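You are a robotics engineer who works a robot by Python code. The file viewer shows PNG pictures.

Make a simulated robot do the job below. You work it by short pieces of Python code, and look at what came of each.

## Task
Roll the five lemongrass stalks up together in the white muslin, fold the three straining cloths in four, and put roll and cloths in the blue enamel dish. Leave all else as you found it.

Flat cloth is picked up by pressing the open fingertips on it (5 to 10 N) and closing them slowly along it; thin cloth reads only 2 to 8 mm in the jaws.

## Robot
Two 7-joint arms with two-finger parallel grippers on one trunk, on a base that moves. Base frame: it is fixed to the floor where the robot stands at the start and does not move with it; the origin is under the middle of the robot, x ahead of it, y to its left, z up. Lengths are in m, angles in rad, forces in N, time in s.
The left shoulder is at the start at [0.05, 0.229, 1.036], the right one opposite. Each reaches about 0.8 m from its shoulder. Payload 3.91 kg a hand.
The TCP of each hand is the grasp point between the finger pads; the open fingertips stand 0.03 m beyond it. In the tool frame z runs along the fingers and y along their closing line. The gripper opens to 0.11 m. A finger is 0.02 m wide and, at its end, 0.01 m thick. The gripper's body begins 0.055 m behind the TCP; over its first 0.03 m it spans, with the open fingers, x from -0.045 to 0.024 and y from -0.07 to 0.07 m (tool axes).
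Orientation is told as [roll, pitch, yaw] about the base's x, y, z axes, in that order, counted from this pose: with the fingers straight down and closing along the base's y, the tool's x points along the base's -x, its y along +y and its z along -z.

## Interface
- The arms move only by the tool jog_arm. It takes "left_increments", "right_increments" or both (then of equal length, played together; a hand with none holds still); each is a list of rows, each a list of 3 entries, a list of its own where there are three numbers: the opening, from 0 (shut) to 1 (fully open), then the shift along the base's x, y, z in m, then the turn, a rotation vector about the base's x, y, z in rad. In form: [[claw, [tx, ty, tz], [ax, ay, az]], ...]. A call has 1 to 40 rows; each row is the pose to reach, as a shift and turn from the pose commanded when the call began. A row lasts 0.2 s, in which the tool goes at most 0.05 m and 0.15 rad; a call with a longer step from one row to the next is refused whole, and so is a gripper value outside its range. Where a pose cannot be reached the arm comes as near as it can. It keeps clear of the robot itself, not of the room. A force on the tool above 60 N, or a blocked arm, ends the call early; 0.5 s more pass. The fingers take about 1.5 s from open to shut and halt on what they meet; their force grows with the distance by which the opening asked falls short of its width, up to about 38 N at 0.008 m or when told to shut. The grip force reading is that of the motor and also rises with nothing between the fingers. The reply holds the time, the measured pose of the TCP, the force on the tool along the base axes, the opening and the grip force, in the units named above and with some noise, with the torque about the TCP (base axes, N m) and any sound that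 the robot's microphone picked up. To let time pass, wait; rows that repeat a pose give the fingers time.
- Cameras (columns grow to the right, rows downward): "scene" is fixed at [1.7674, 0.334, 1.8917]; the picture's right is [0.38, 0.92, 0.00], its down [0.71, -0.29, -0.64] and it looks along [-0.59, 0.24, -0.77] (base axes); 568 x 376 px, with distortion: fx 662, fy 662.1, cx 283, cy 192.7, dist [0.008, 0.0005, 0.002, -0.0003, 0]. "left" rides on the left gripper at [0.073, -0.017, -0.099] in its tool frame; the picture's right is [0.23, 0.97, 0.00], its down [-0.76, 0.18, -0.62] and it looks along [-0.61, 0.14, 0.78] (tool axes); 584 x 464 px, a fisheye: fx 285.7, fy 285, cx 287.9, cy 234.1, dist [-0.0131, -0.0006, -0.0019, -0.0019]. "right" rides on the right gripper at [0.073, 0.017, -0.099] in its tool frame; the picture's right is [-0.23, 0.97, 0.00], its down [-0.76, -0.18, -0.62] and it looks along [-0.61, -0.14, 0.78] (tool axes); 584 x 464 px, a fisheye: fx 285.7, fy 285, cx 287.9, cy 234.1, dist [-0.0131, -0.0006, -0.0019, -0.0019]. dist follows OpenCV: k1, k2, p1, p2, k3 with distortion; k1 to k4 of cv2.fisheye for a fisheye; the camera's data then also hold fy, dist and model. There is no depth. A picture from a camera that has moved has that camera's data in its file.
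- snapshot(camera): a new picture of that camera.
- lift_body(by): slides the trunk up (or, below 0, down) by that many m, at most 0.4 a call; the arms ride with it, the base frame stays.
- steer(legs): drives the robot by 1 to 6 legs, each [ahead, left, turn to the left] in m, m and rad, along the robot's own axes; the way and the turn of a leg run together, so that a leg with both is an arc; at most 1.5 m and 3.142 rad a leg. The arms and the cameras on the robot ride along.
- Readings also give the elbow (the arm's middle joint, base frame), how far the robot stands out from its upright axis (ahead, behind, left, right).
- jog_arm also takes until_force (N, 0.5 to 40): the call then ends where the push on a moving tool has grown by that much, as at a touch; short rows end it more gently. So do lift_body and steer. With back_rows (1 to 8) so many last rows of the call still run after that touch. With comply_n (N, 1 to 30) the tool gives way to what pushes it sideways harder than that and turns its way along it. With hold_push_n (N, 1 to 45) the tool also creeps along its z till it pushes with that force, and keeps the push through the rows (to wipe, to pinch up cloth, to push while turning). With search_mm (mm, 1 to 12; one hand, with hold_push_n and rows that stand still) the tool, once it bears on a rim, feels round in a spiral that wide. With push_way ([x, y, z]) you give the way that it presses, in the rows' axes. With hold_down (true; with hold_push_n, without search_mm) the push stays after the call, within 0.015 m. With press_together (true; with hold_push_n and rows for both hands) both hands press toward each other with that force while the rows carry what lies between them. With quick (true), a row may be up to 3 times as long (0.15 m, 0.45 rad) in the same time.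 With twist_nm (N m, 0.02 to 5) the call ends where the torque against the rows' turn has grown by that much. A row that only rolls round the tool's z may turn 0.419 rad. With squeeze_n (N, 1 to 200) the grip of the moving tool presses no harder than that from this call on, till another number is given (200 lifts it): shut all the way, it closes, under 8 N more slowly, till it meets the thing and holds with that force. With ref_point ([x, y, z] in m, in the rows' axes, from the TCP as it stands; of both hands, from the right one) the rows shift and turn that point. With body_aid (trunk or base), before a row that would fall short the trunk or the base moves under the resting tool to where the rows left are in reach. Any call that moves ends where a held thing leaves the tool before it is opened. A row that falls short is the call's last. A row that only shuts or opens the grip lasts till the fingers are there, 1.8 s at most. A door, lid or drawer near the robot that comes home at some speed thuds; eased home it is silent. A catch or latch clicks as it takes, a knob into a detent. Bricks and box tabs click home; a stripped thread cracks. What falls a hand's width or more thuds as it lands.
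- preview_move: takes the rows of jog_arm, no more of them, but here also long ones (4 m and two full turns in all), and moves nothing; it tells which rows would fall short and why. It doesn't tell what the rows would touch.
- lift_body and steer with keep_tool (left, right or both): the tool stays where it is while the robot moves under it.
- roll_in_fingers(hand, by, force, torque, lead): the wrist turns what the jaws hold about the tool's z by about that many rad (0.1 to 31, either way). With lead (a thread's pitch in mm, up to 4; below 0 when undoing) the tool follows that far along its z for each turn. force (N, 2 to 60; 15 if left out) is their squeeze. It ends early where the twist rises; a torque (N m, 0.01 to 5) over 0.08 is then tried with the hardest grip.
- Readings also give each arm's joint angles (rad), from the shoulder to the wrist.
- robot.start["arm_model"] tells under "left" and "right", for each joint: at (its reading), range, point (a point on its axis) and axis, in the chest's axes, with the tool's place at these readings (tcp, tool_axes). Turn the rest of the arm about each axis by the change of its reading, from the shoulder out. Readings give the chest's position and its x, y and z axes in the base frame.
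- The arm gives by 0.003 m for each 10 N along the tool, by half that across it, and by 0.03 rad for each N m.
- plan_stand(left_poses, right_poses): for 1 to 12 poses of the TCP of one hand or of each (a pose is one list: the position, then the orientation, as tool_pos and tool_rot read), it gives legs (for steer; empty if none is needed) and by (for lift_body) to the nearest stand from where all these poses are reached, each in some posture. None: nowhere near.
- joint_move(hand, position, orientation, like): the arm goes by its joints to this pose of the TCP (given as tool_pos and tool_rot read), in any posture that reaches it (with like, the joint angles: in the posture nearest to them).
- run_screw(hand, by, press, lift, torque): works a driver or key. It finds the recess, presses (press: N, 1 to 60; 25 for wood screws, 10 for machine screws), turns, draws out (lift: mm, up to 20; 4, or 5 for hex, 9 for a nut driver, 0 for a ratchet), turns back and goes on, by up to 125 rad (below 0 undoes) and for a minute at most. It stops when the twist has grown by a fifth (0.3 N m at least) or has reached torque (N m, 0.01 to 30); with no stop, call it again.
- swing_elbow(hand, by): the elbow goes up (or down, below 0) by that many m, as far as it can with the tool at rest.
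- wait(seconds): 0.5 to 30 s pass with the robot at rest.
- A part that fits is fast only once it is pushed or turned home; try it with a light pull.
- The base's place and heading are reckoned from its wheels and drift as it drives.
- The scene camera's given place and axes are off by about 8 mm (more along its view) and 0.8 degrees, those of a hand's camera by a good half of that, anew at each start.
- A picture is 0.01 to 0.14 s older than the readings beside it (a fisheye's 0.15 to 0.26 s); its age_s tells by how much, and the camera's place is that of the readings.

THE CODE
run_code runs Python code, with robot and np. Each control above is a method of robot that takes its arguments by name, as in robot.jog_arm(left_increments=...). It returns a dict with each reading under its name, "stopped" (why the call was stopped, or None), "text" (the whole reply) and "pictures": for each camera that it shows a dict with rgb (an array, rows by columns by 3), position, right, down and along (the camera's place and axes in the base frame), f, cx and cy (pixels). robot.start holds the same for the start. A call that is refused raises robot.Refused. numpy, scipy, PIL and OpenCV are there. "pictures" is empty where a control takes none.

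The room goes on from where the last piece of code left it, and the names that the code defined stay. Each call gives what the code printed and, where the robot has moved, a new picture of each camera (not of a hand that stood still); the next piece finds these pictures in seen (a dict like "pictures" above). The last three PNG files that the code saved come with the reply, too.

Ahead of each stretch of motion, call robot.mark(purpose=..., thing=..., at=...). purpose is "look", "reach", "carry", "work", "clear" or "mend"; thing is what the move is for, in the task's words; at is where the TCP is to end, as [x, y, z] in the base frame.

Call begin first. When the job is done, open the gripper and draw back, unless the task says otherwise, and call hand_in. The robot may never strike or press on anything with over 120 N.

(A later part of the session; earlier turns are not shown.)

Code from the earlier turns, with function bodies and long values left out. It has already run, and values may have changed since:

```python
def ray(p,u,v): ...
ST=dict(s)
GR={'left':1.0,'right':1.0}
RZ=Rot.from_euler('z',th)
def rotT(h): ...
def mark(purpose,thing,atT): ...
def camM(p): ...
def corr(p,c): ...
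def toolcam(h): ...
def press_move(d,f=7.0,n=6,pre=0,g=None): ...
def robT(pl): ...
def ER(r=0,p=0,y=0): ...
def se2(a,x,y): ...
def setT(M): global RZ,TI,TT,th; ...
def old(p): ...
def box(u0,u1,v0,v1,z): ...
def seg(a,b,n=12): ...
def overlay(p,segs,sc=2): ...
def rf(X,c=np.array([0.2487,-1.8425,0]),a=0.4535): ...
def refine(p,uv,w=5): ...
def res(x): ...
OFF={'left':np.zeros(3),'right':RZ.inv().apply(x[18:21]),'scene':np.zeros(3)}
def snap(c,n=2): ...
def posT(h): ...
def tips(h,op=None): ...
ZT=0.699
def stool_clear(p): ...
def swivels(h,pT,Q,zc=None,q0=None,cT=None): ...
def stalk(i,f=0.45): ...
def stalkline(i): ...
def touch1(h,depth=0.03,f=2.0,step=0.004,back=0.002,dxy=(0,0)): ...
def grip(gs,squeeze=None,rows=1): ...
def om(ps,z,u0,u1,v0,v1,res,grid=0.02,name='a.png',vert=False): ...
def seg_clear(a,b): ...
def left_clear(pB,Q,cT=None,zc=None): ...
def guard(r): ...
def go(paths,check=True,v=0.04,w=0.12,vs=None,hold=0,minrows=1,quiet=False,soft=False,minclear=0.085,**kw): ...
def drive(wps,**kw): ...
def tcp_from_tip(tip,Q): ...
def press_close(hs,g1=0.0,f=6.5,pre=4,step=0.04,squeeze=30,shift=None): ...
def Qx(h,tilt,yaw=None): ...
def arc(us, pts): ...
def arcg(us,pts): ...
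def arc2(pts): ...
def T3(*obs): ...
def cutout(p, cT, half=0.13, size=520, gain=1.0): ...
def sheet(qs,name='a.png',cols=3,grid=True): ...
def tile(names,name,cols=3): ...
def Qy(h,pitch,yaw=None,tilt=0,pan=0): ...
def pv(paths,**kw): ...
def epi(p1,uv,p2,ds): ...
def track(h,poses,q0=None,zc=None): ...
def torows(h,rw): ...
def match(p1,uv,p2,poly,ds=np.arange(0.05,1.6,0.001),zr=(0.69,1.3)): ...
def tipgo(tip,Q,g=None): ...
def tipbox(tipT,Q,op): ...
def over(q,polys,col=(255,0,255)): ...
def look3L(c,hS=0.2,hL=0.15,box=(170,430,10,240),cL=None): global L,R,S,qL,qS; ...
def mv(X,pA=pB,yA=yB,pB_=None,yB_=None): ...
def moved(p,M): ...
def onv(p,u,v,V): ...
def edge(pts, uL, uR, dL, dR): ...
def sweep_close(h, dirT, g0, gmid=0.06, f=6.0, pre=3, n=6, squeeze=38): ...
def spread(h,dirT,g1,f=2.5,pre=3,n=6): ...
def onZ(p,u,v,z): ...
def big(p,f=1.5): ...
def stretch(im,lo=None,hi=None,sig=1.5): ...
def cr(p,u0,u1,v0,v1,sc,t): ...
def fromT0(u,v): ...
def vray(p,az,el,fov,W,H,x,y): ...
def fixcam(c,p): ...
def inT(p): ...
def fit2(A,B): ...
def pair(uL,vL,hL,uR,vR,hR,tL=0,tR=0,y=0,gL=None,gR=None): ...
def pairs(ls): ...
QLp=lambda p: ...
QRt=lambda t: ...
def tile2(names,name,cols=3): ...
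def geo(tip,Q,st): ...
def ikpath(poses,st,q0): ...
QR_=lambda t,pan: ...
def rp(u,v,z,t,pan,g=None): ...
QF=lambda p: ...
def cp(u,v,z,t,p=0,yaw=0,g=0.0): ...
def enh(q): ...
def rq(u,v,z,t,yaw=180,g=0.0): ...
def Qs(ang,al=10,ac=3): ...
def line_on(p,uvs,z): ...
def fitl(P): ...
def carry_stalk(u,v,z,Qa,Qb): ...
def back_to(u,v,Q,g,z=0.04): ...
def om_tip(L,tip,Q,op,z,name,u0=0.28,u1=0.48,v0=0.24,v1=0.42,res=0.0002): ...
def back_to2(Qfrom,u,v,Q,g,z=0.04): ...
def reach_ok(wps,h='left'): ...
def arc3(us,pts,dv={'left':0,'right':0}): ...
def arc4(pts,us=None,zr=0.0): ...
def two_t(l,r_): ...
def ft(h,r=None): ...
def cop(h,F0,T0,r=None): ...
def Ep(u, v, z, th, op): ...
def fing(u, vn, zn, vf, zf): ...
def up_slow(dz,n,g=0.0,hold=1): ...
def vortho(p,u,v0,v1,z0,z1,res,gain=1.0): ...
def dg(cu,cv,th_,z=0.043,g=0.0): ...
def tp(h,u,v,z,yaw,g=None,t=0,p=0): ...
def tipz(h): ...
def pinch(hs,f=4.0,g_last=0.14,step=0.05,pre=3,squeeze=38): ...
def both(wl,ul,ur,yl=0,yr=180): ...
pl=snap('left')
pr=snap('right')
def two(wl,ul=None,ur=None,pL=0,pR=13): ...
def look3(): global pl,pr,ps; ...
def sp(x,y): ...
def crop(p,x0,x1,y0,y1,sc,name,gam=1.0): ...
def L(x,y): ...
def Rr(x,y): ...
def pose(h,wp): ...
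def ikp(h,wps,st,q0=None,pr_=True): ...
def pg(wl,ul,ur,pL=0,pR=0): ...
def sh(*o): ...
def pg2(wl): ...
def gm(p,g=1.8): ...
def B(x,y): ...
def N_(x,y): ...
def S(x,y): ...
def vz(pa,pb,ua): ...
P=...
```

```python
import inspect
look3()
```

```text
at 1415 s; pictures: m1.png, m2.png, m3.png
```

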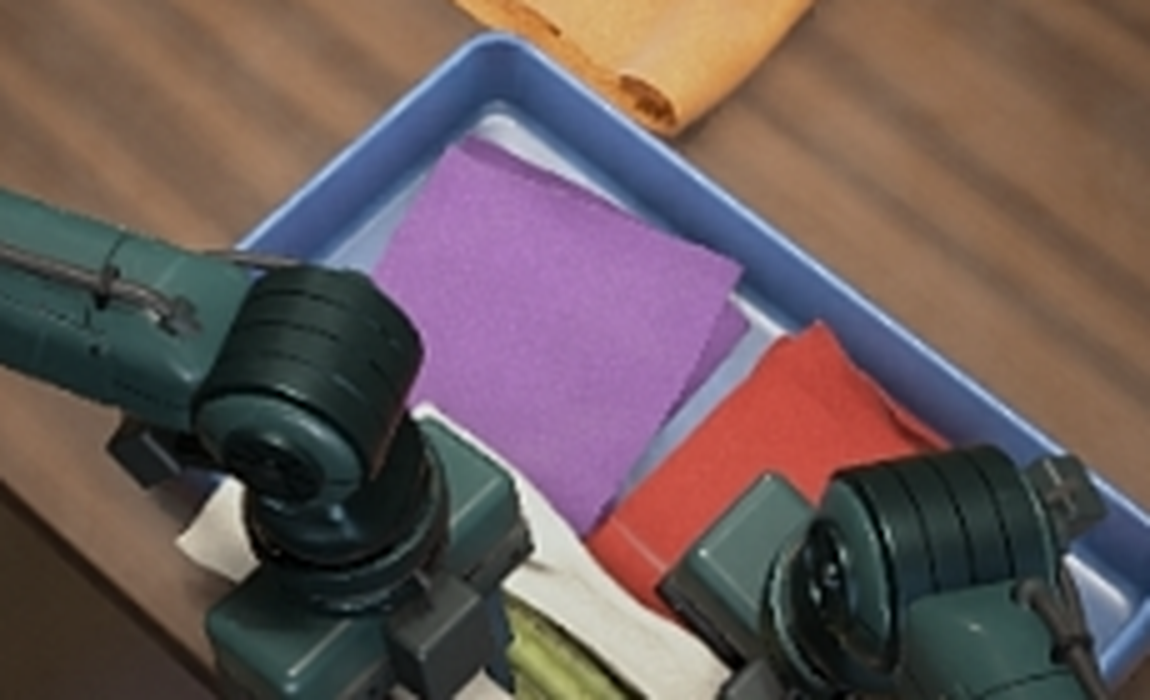

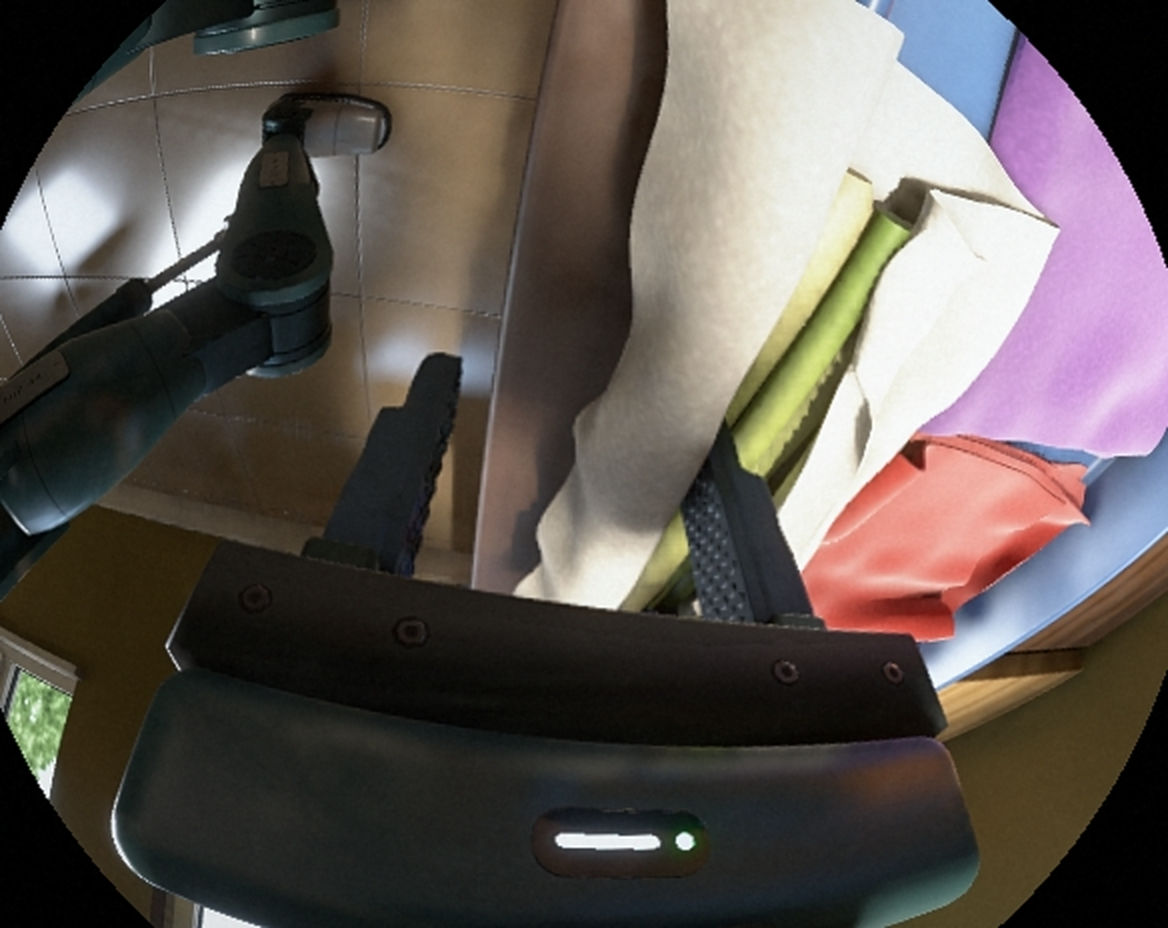

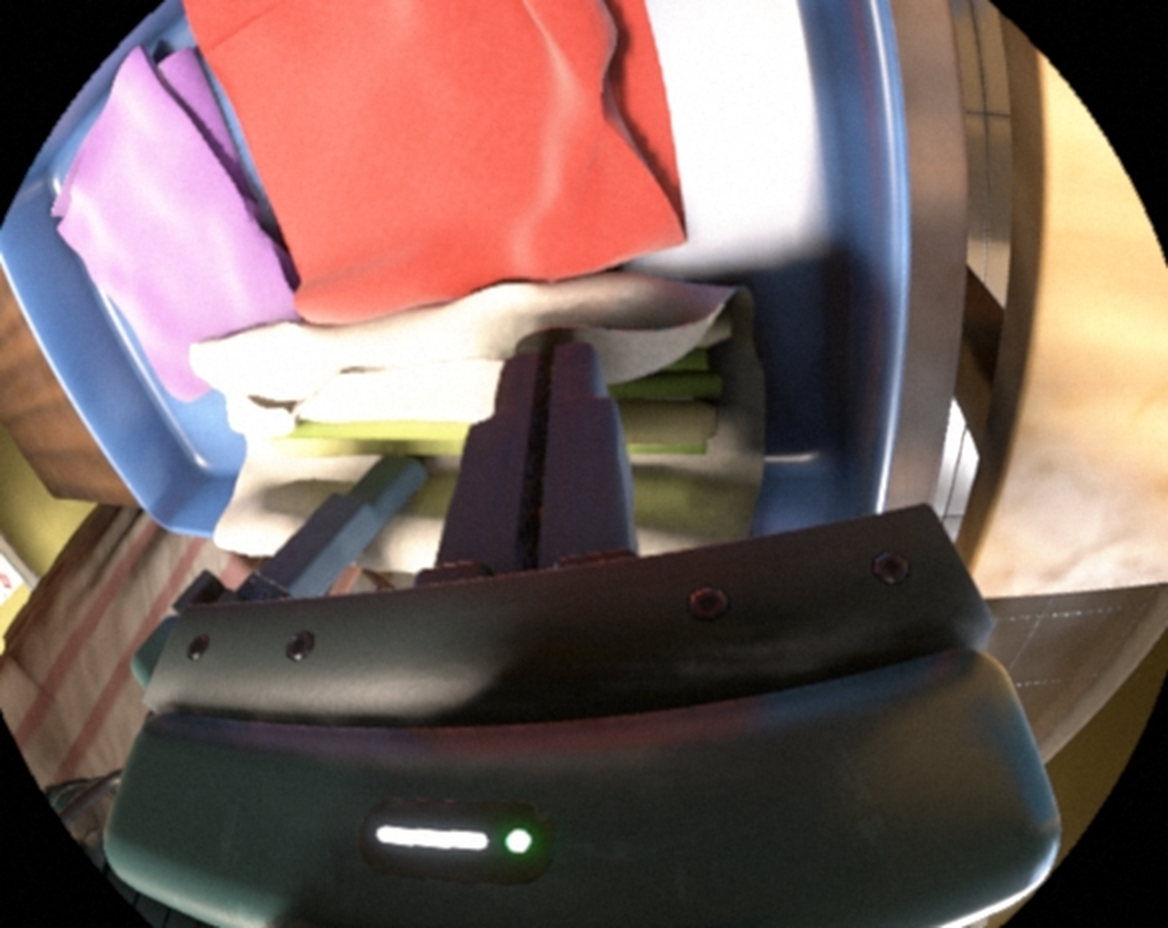

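```python
for h in ('left','right'):
    print(h,posT(h),rotT(h).round(1),ST[h+'_ft_force'],ST[h+'_opening'],GR[h],tipz(h))
print(OFF, ZT)
crop(pl,300,500,60,330,4,'a.png')
crop(pr,80,400,120,310,4,'b.png',0.7)
```

```text
left [0.697  0.0203 0.7502] [  0.2 -11.8  -0.1] [-0.1, -0.8, 0.4] 0.0613 0.55 0.021199999999999997
right [0.7982 0.1015 0.7697] [-14.8  -0.1 -90. ] [0.8, 0.1, 0.6] 0.0025 0.0 0.04067284889401912
{'left': array([0., 0., 0.]), 'right': array([ 0.0048, -0.002 , -0.0018]), 'scene': array([0., 0., 0.])} 0.699
at 1415 s; pictures: a.png, b.png
```

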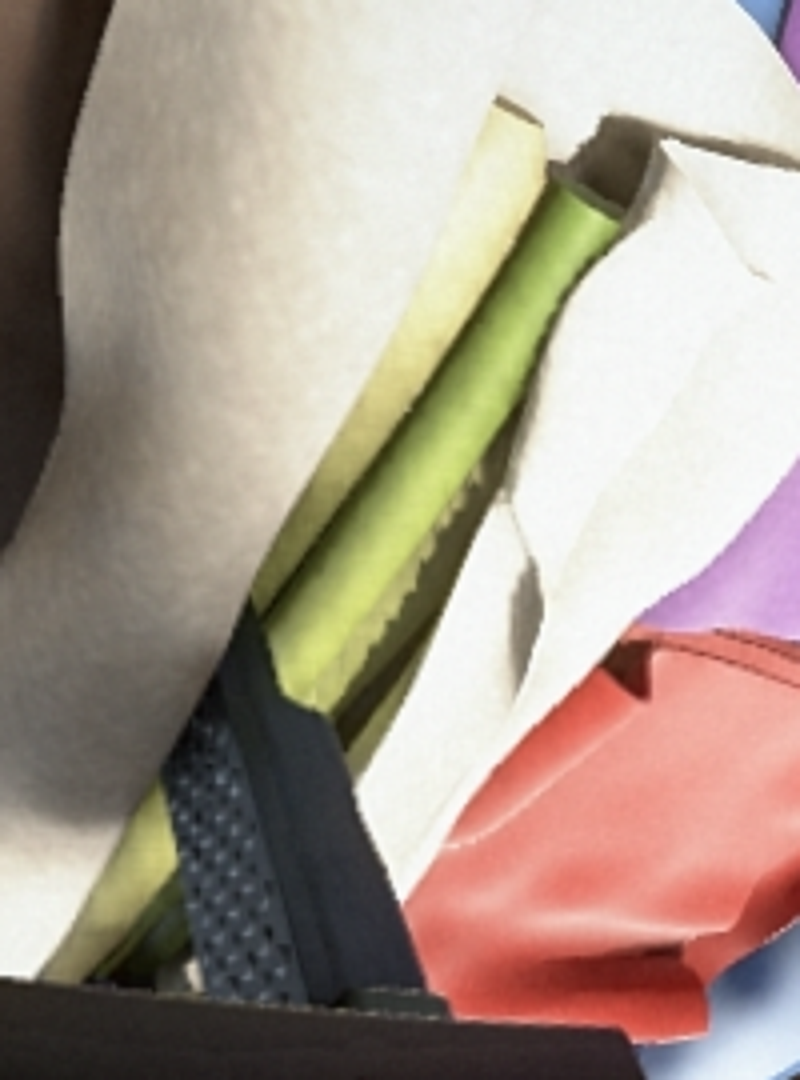

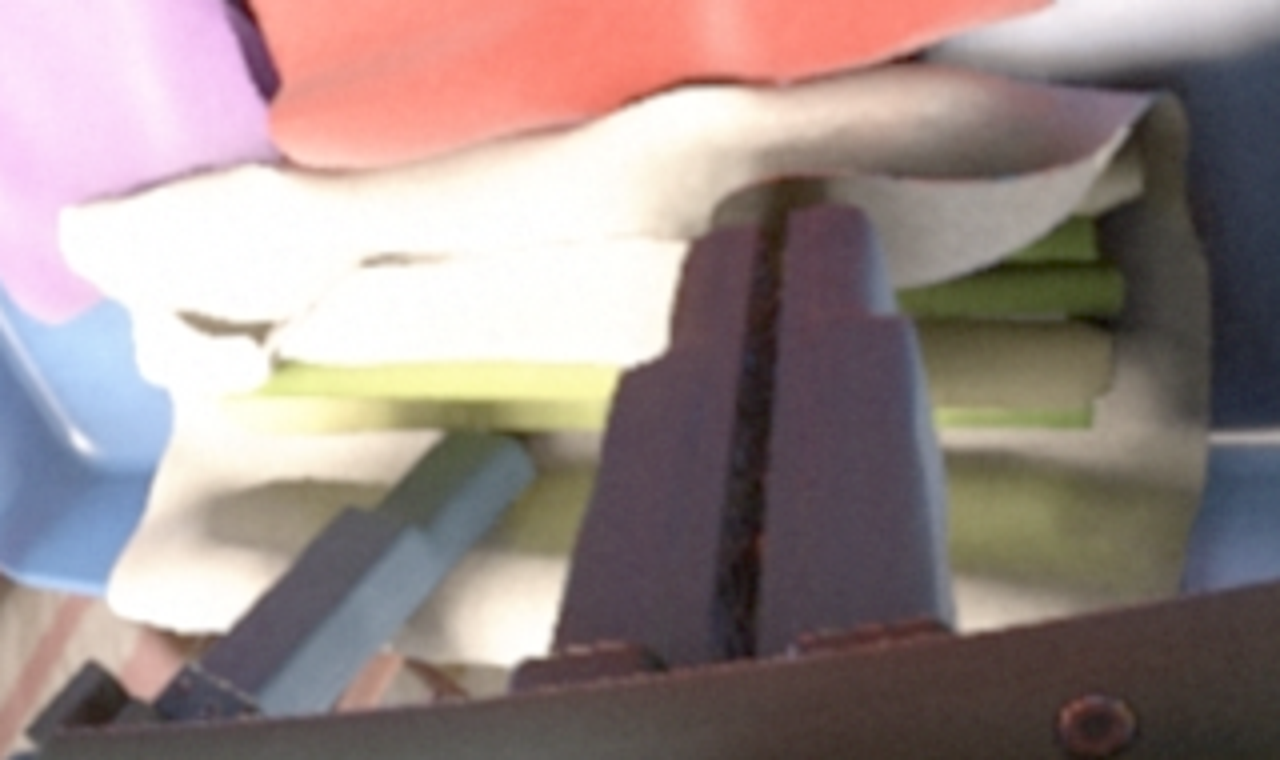

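```python
mark('work','lemongrass stalks',[0.697,0.036,ZT+0.043])
r=go({'left':[tp('left',0.703,0.0225,0.018,0,0.55,0,-12),tp('left',0.703,0.026,0.0145,0,0.55,0,-12),tp('left',0.703,0.036,0.0135,0,0.55,0,-12)]},v=0.003,soft=True,until_force=6)
look3()
```

```text
t=1416.5 stopped=stopped in row 3 (left hand): the force on the tool changed by as much as was asked; the commanded pose now lies on the row's line, as far along as the tool got
  left [0.6966 0.0205 0.7498] [  0.7 -11.9  -0.4] F [0.0, -0.5, 1.9] open 0.0616 gf 0.0
  # stops so far: 2
  # stopped in row 3 (left hand): the force on the tool changed by as much as was asked; the commanded pose now lies on the row's line, as far along as the tool got
  elbows [ 0.3919 -0.1192  0.9719] [ 1.0927 -0.0591  1.0372]
at 1416 s; pictures: scene, m1.png, m2.png, m3.png
```

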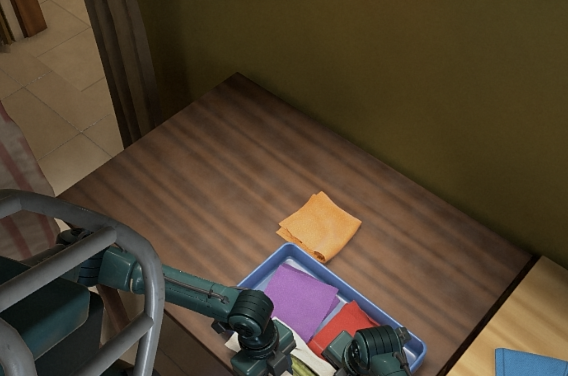

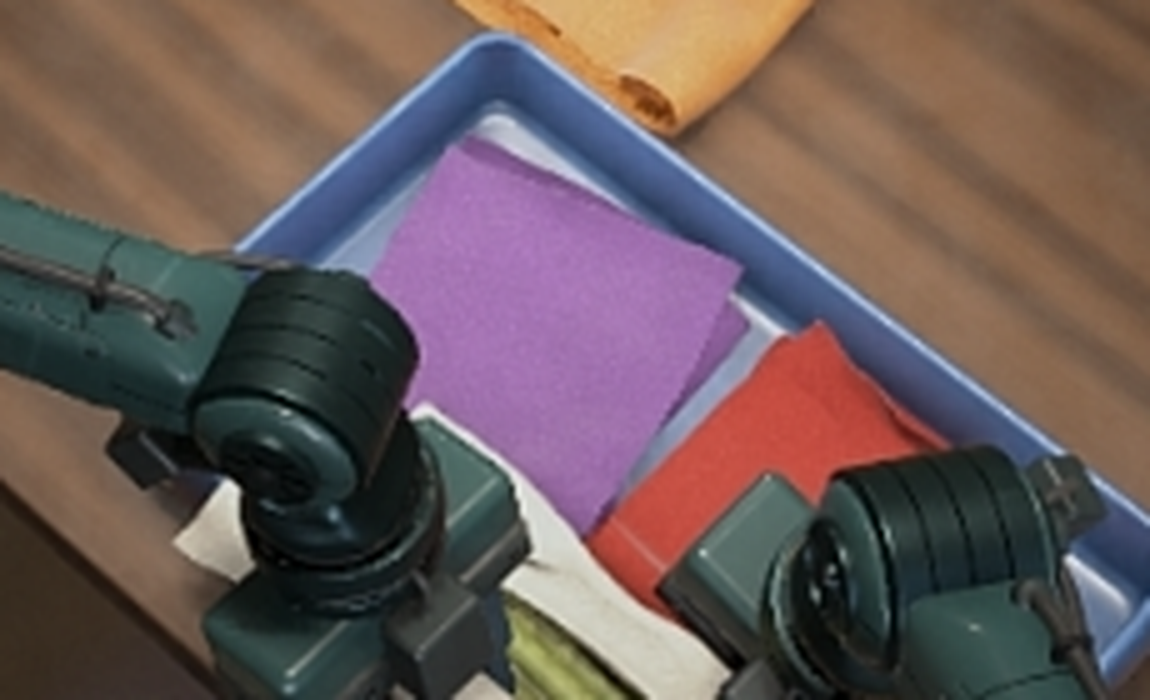

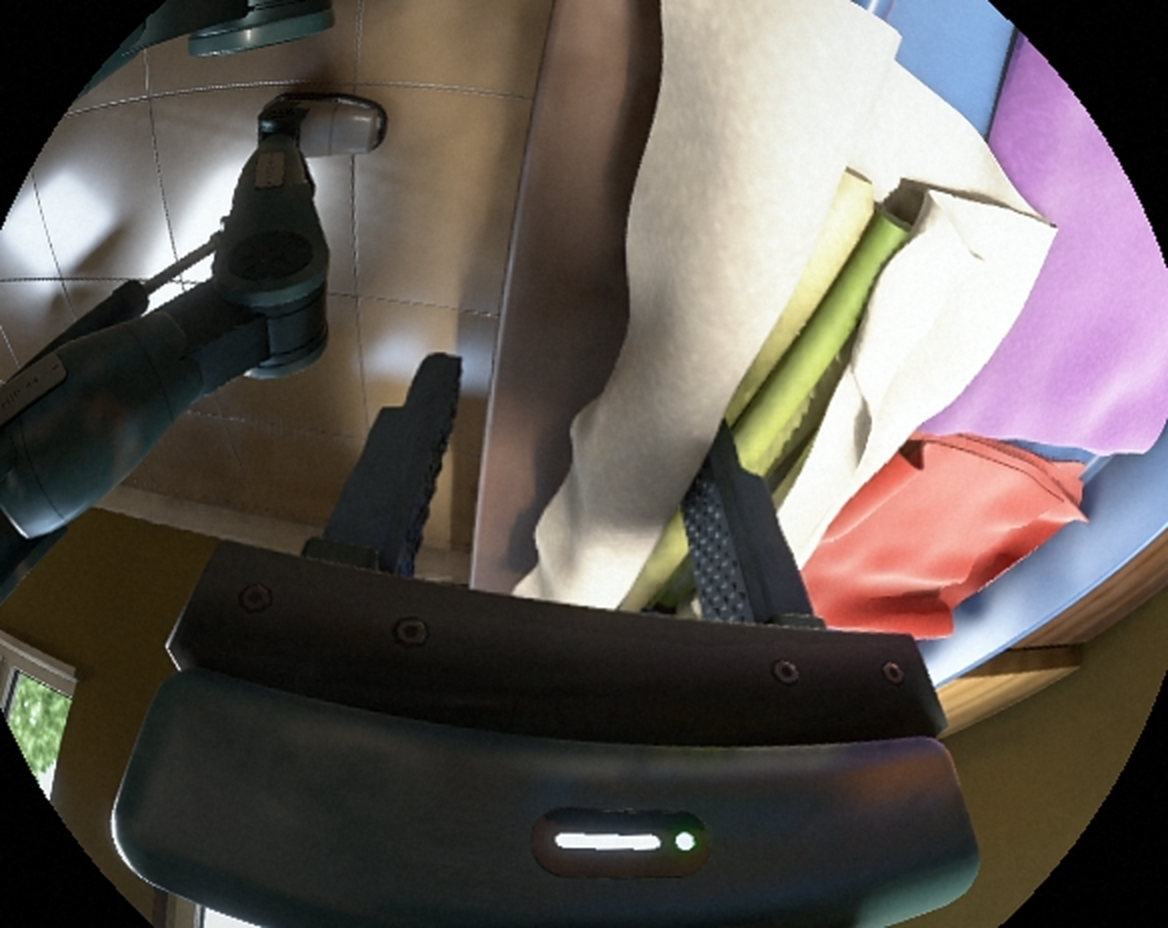

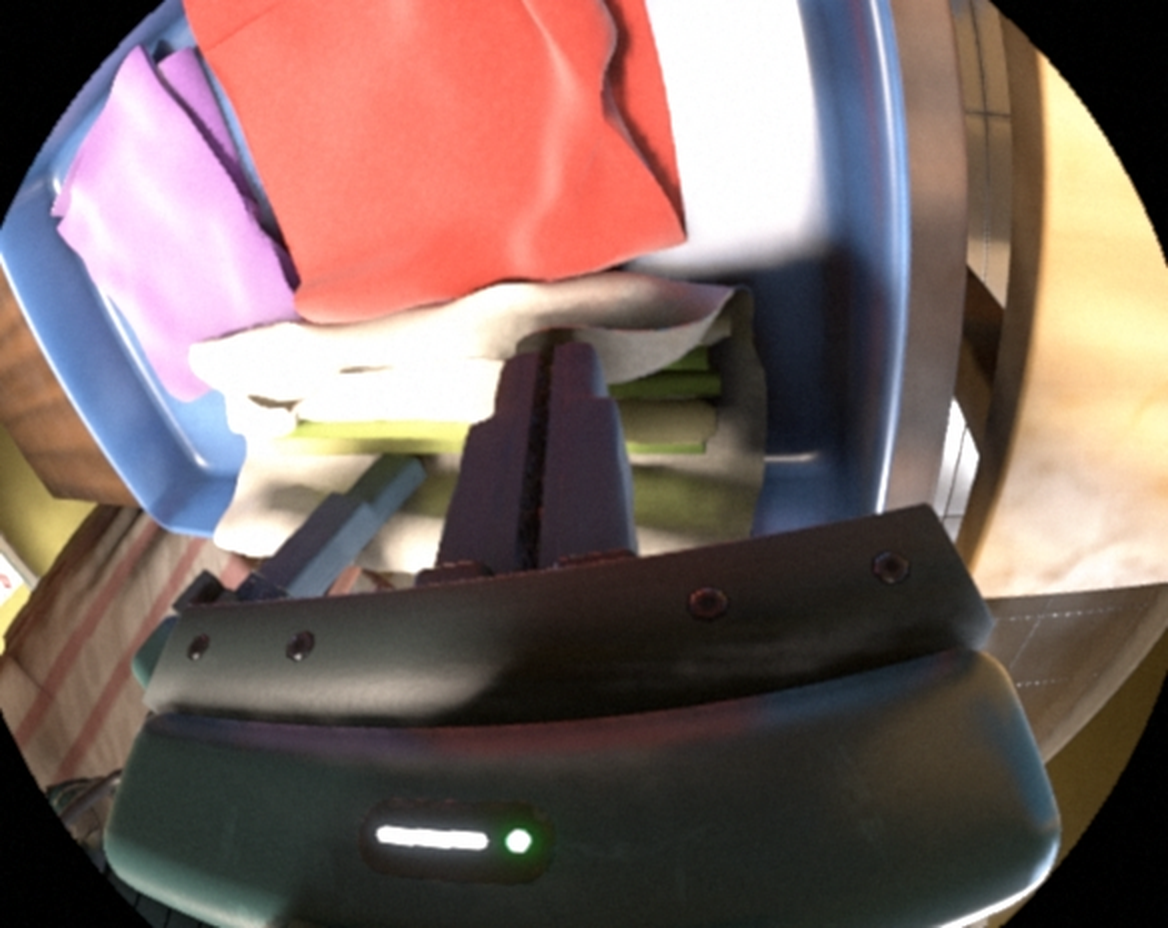

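```python
print([k for k in ST.keys()])
F=np.array(ST['left_ft_force']); 
for k in ST:
    if 'torque' in k: print(k,ST[k],RZ.inv().apply(ST[k]))
print(RZ.inv().apply(F))
print(RZ.as_euler('xyz',degrees=True))
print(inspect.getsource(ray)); 
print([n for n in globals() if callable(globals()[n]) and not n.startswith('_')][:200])
```

```text
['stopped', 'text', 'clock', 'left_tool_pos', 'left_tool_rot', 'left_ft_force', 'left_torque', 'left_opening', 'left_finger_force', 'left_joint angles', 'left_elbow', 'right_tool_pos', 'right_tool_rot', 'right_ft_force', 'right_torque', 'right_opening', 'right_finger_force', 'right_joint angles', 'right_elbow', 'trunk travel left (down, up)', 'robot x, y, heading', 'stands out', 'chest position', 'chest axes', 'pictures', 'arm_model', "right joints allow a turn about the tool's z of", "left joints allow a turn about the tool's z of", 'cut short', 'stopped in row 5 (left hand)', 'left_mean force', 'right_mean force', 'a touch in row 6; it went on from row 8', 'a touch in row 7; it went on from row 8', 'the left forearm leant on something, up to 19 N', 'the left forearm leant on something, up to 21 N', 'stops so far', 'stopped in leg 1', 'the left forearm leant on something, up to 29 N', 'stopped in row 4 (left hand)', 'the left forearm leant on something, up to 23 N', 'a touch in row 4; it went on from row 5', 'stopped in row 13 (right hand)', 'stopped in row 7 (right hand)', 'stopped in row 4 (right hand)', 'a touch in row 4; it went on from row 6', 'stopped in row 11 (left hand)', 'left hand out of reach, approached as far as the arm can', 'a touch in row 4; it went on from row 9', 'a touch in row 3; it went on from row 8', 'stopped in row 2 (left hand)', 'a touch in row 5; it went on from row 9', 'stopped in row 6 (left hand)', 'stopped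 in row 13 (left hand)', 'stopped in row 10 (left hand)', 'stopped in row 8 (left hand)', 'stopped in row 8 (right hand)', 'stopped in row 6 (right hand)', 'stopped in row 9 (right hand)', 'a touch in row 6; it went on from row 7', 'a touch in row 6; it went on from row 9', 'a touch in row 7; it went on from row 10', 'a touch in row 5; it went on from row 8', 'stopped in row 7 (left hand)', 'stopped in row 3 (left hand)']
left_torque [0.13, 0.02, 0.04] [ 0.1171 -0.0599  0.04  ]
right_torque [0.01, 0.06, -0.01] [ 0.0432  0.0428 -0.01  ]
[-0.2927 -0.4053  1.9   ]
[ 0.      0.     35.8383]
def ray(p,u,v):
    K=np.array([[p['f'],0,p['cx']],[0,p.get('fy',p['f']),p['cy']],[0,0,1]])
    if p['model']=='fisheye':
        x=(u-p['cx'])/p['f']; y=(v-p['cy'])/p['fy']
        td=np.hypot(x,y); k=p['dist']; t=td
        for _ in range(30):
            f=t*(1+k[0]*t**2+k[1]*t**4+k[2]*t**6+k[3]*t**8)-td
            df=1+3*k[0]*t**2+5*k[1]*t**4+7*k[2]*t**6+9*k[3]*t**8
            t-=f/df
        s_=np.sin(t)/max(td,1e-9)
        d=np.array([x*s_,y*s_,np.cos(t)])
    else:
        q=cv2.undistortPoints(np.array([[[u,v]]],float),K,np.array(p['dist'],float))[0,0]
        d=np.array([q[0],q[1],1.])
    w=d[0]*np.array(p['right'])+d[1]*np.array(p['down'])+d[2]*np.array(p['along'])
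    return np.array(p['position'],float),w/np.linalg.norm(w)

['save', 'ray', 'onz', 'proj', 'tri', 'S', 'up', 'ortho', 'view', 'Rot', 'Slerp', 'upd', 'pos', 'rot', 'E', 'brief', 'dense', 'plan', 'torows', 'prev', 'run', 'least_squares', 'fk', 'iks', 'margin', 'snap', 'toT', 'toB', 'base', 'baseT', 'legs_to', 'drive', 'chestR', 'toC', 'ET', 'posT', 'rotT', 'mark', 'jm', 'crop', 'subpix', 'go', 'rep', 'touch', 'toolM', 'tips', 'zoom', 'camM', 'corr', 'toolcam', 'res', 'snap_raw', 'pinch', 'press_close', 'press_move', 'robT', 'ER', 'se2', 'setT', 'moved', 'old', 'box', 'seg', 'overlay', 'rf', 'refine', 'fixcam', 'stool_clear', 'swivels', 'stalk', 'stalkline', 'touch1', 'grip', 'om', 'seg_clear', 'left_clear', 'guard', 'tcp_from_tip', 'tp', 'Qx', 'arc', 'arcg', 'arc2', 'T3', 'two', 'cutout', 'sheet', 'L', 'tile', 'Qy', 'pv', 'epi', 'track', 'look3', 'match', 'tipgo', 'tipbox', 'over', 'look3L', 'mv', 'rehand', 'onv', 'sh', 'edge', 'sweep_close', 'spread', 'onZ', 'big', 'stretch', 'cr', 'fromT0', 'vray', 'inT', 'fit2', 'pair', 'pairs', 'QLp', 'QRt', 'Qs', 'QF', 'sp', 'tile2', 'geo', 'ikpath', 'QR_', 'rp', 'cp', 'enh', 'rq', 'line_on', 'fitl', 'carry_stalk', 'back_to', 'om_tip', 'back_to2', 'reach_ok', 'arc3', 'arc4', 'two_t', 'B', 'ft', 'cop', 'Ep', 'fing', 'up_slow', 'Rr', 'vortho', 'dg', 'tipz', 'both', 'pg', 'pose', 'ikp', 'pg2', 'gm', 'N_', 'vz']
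at 1416 s; pictures: none, as the robot has not moved
```

```python
r=go({'left':[tp('left',0.703,0.027,0.0205,0,0.55,0,-12),tp('left',0.703,0.033,0.0195,0,0.55,0,-12)]},v=0.003,soft=True,until_force=6)
print(RZ.inv().apply(ST['left_ft_force']))
look3()
```

```text
t=1418.4 stopped=stopped in row 6 (left hand): the force on the tool changed by as much as was asked; the commanded pose now lies on the row's line, as far along as the tool got
  left [0.6961 0.0311 0.7505] [  0.1 -12.   -0.1] F [-0.2, -0.8, 0.2] open 0.0616 gf 0.0
  # stops so far: 2
  # stopped in row 6 (left hand): the force on the tool changed by as much as was asked; the commanded pose now lies on the row's line, as far along as the tool got
  elbows [ 0.3962 -0.1148  0.9738] [ 1.0927 -0.0591  1.0372]
[-0.6305 -0.5314  0.2   ]
at 1418 s; pictures: scene, left, m1.png, m2.png, m3.png
```

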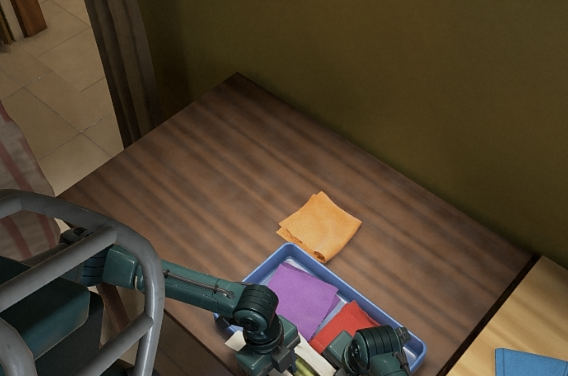

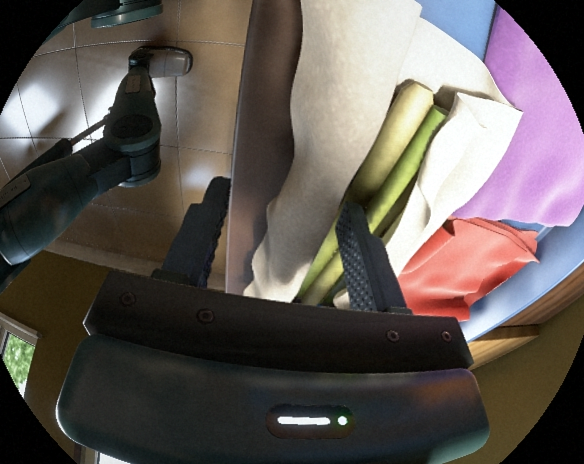

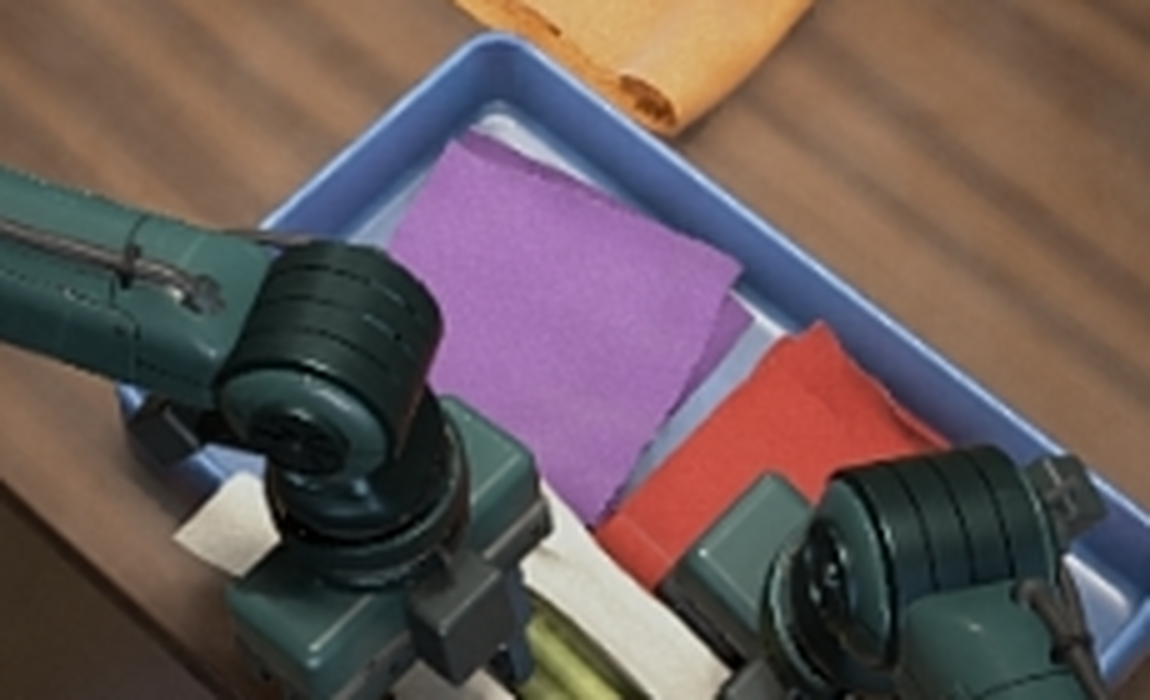

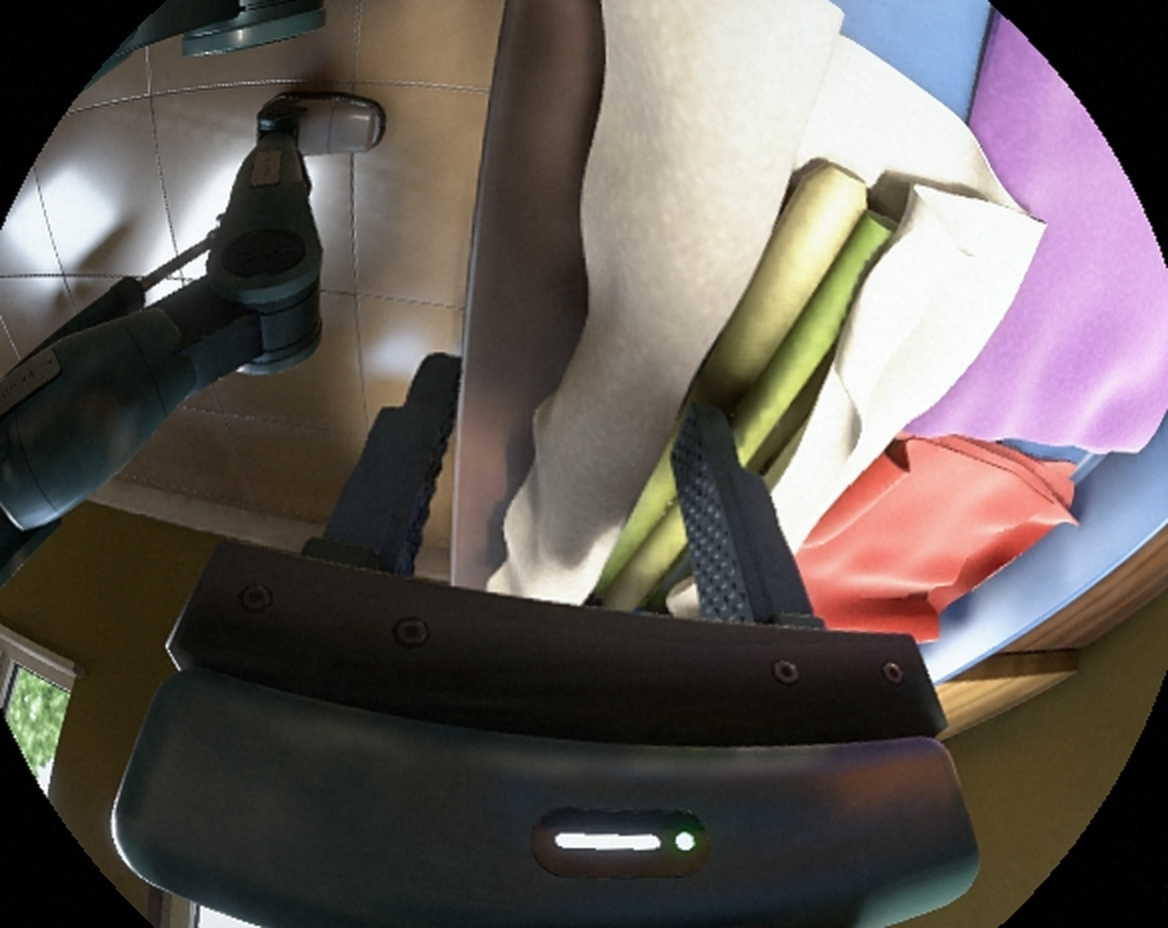

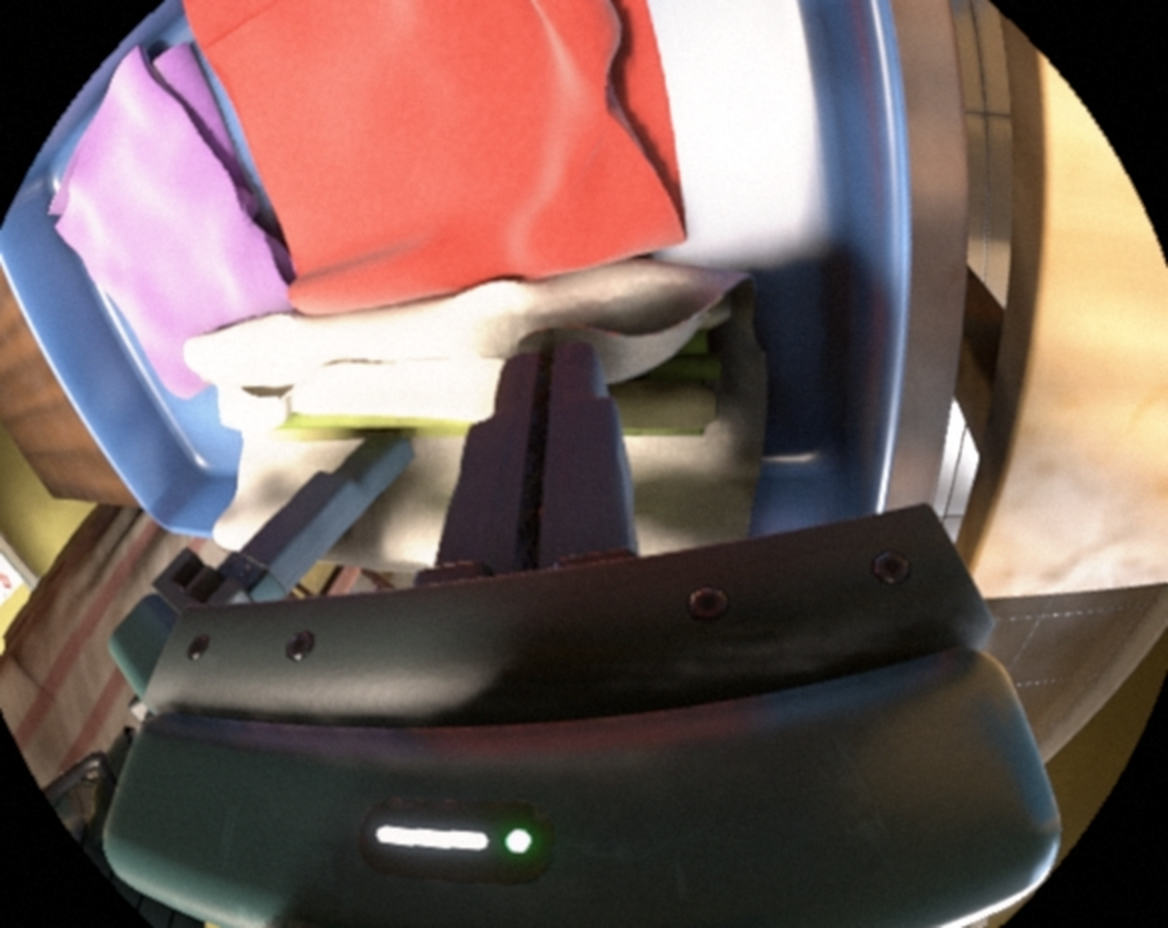

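```python
crop(pl,280,560,20,330,3,'a.png')
crop(pr,80,400,120,310,4,'b.png',0.6)
om([pl,pr],ZT+0.012,0.57,0.87,0.0,0.15,0.0003,0.02,'c.png',True)
```

```text
at 1418 s; pictures: a.png, b.png, c.png
```

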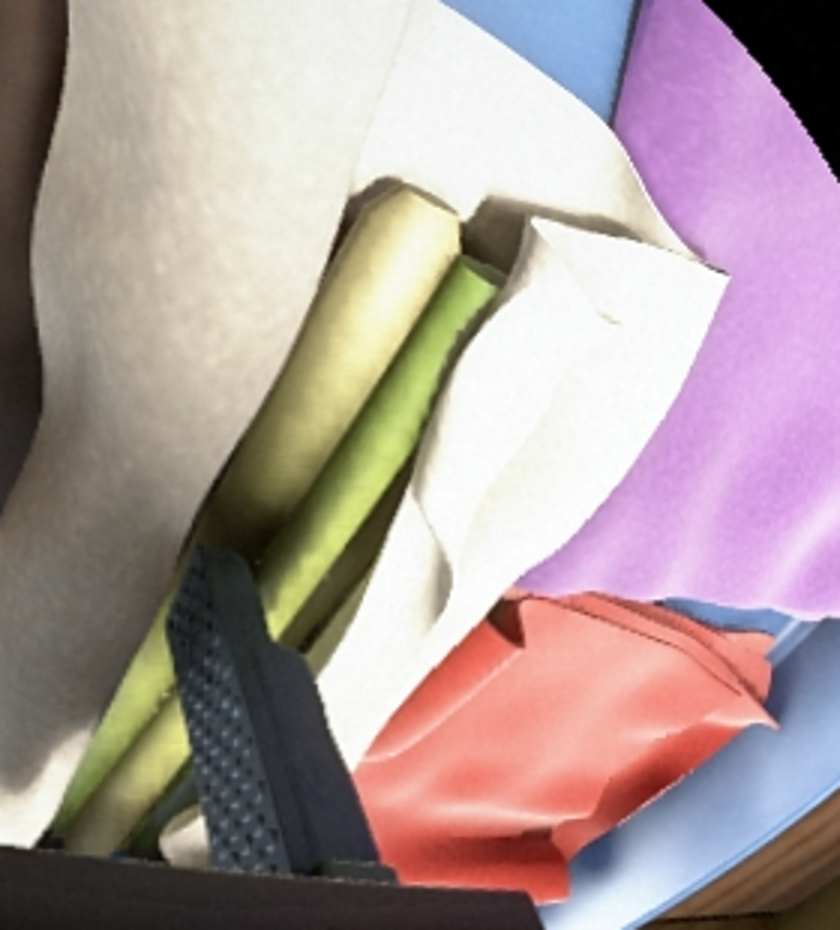

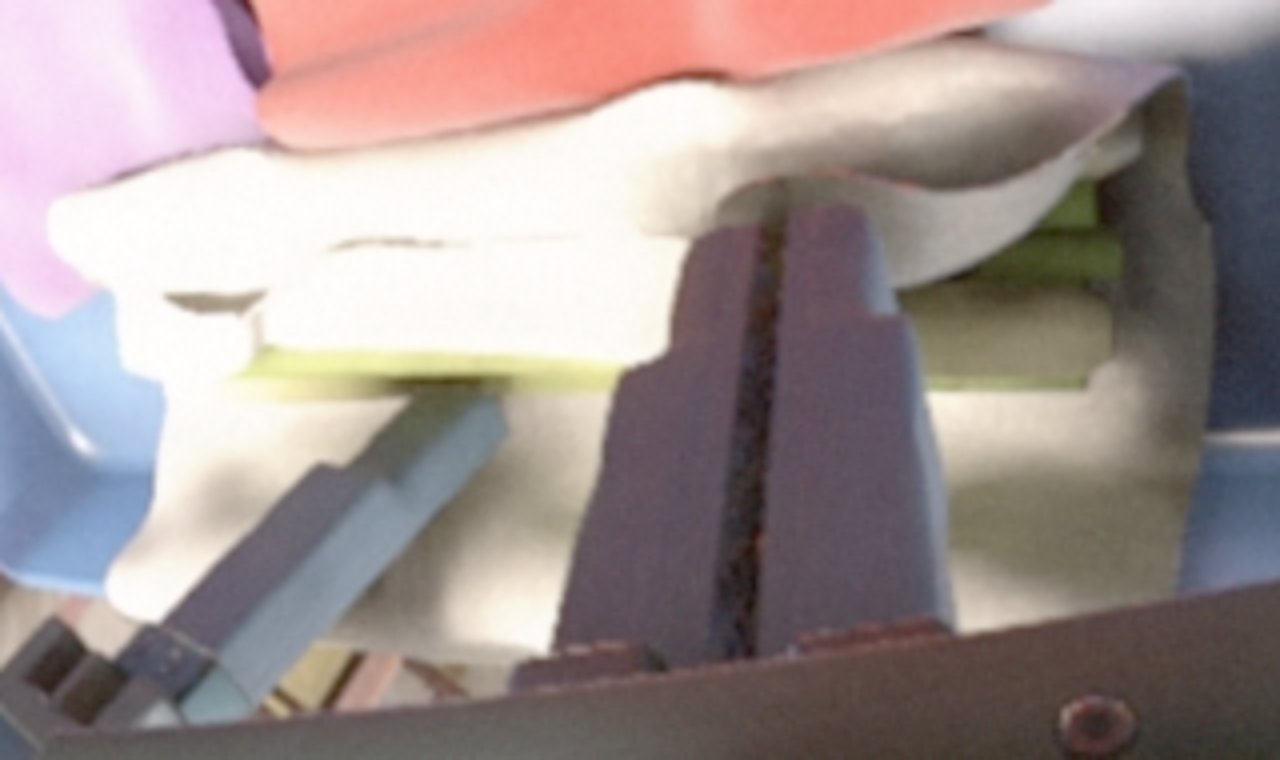

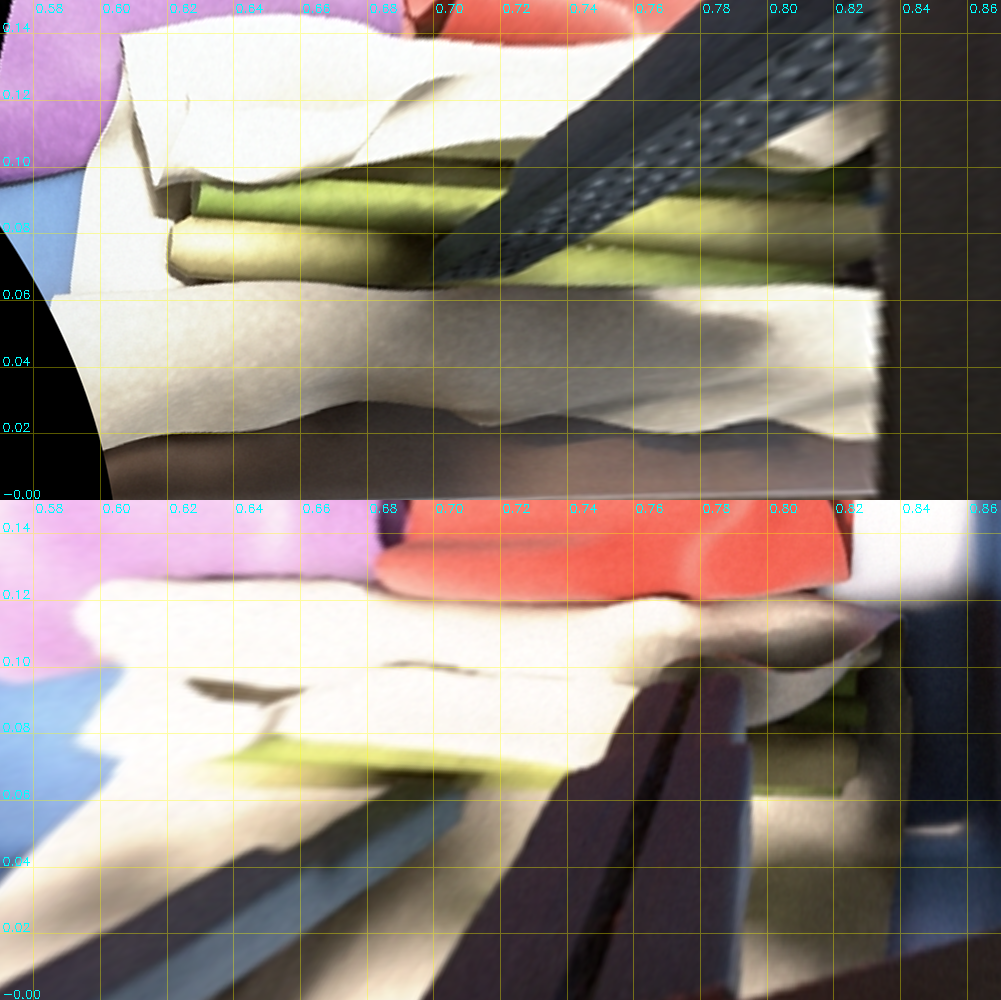

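```python
A=lambda x,y:(pl,280+x/3-0.33,20+y/3-0.33)
Bq=lambda x,y:(pr,80+x/4-0.375,120+y/4-0.375)
for b in [(262,295),(245,315),(255,350)]: print('corner',b,sh(A(535,218),Bq(*b)))
print('far fold',sh(A(727,273),Bq(50,220)))
print('green end',sh(A(470,258),Bq(258,352)))
print('pale end',sh(A(405,182),Bq(215,380)))
print('flip',sh(A(448,575),Bq(335,247)),sh(A(445,615),Bq(440,243)))
crop(pr,85,205,150,240,9,'b.png',2.5)
crop(gm(pl,2.0),400,540,60,230,6,'a.png')
```

```text
corner (262, 295) (array([0.6261, 0.0913]), -0.0025, array([0.014, 0.014]))
corner (245, 315) (array([0.6245, 0.0889]), 0.0028, array([0.0128, 0.0128]))
corner (255, 350) (array([0.6253, 0.0832]), 0.0079, array([0.0153, 0.0153]))
far fold (array([0.6067, 0.1259]), 0.0203, array([0.0032, 0.0032]))
green end (array([0.6334, 0.081 ]), 0.0081, array([0.0097, 0.0097]))
pale end (array([0.6215, 0.0709]), 0.0093, array([0.0021, 0.0021]))
flip (array([0.689 , 0.1087]), 0.0193, array([0.0066, 0.0066])) (array([0.7058, 0.1105]), 0.017, array([0.0142, 0.0142]))
at 1418 s; pictures: b.png, a.png
```

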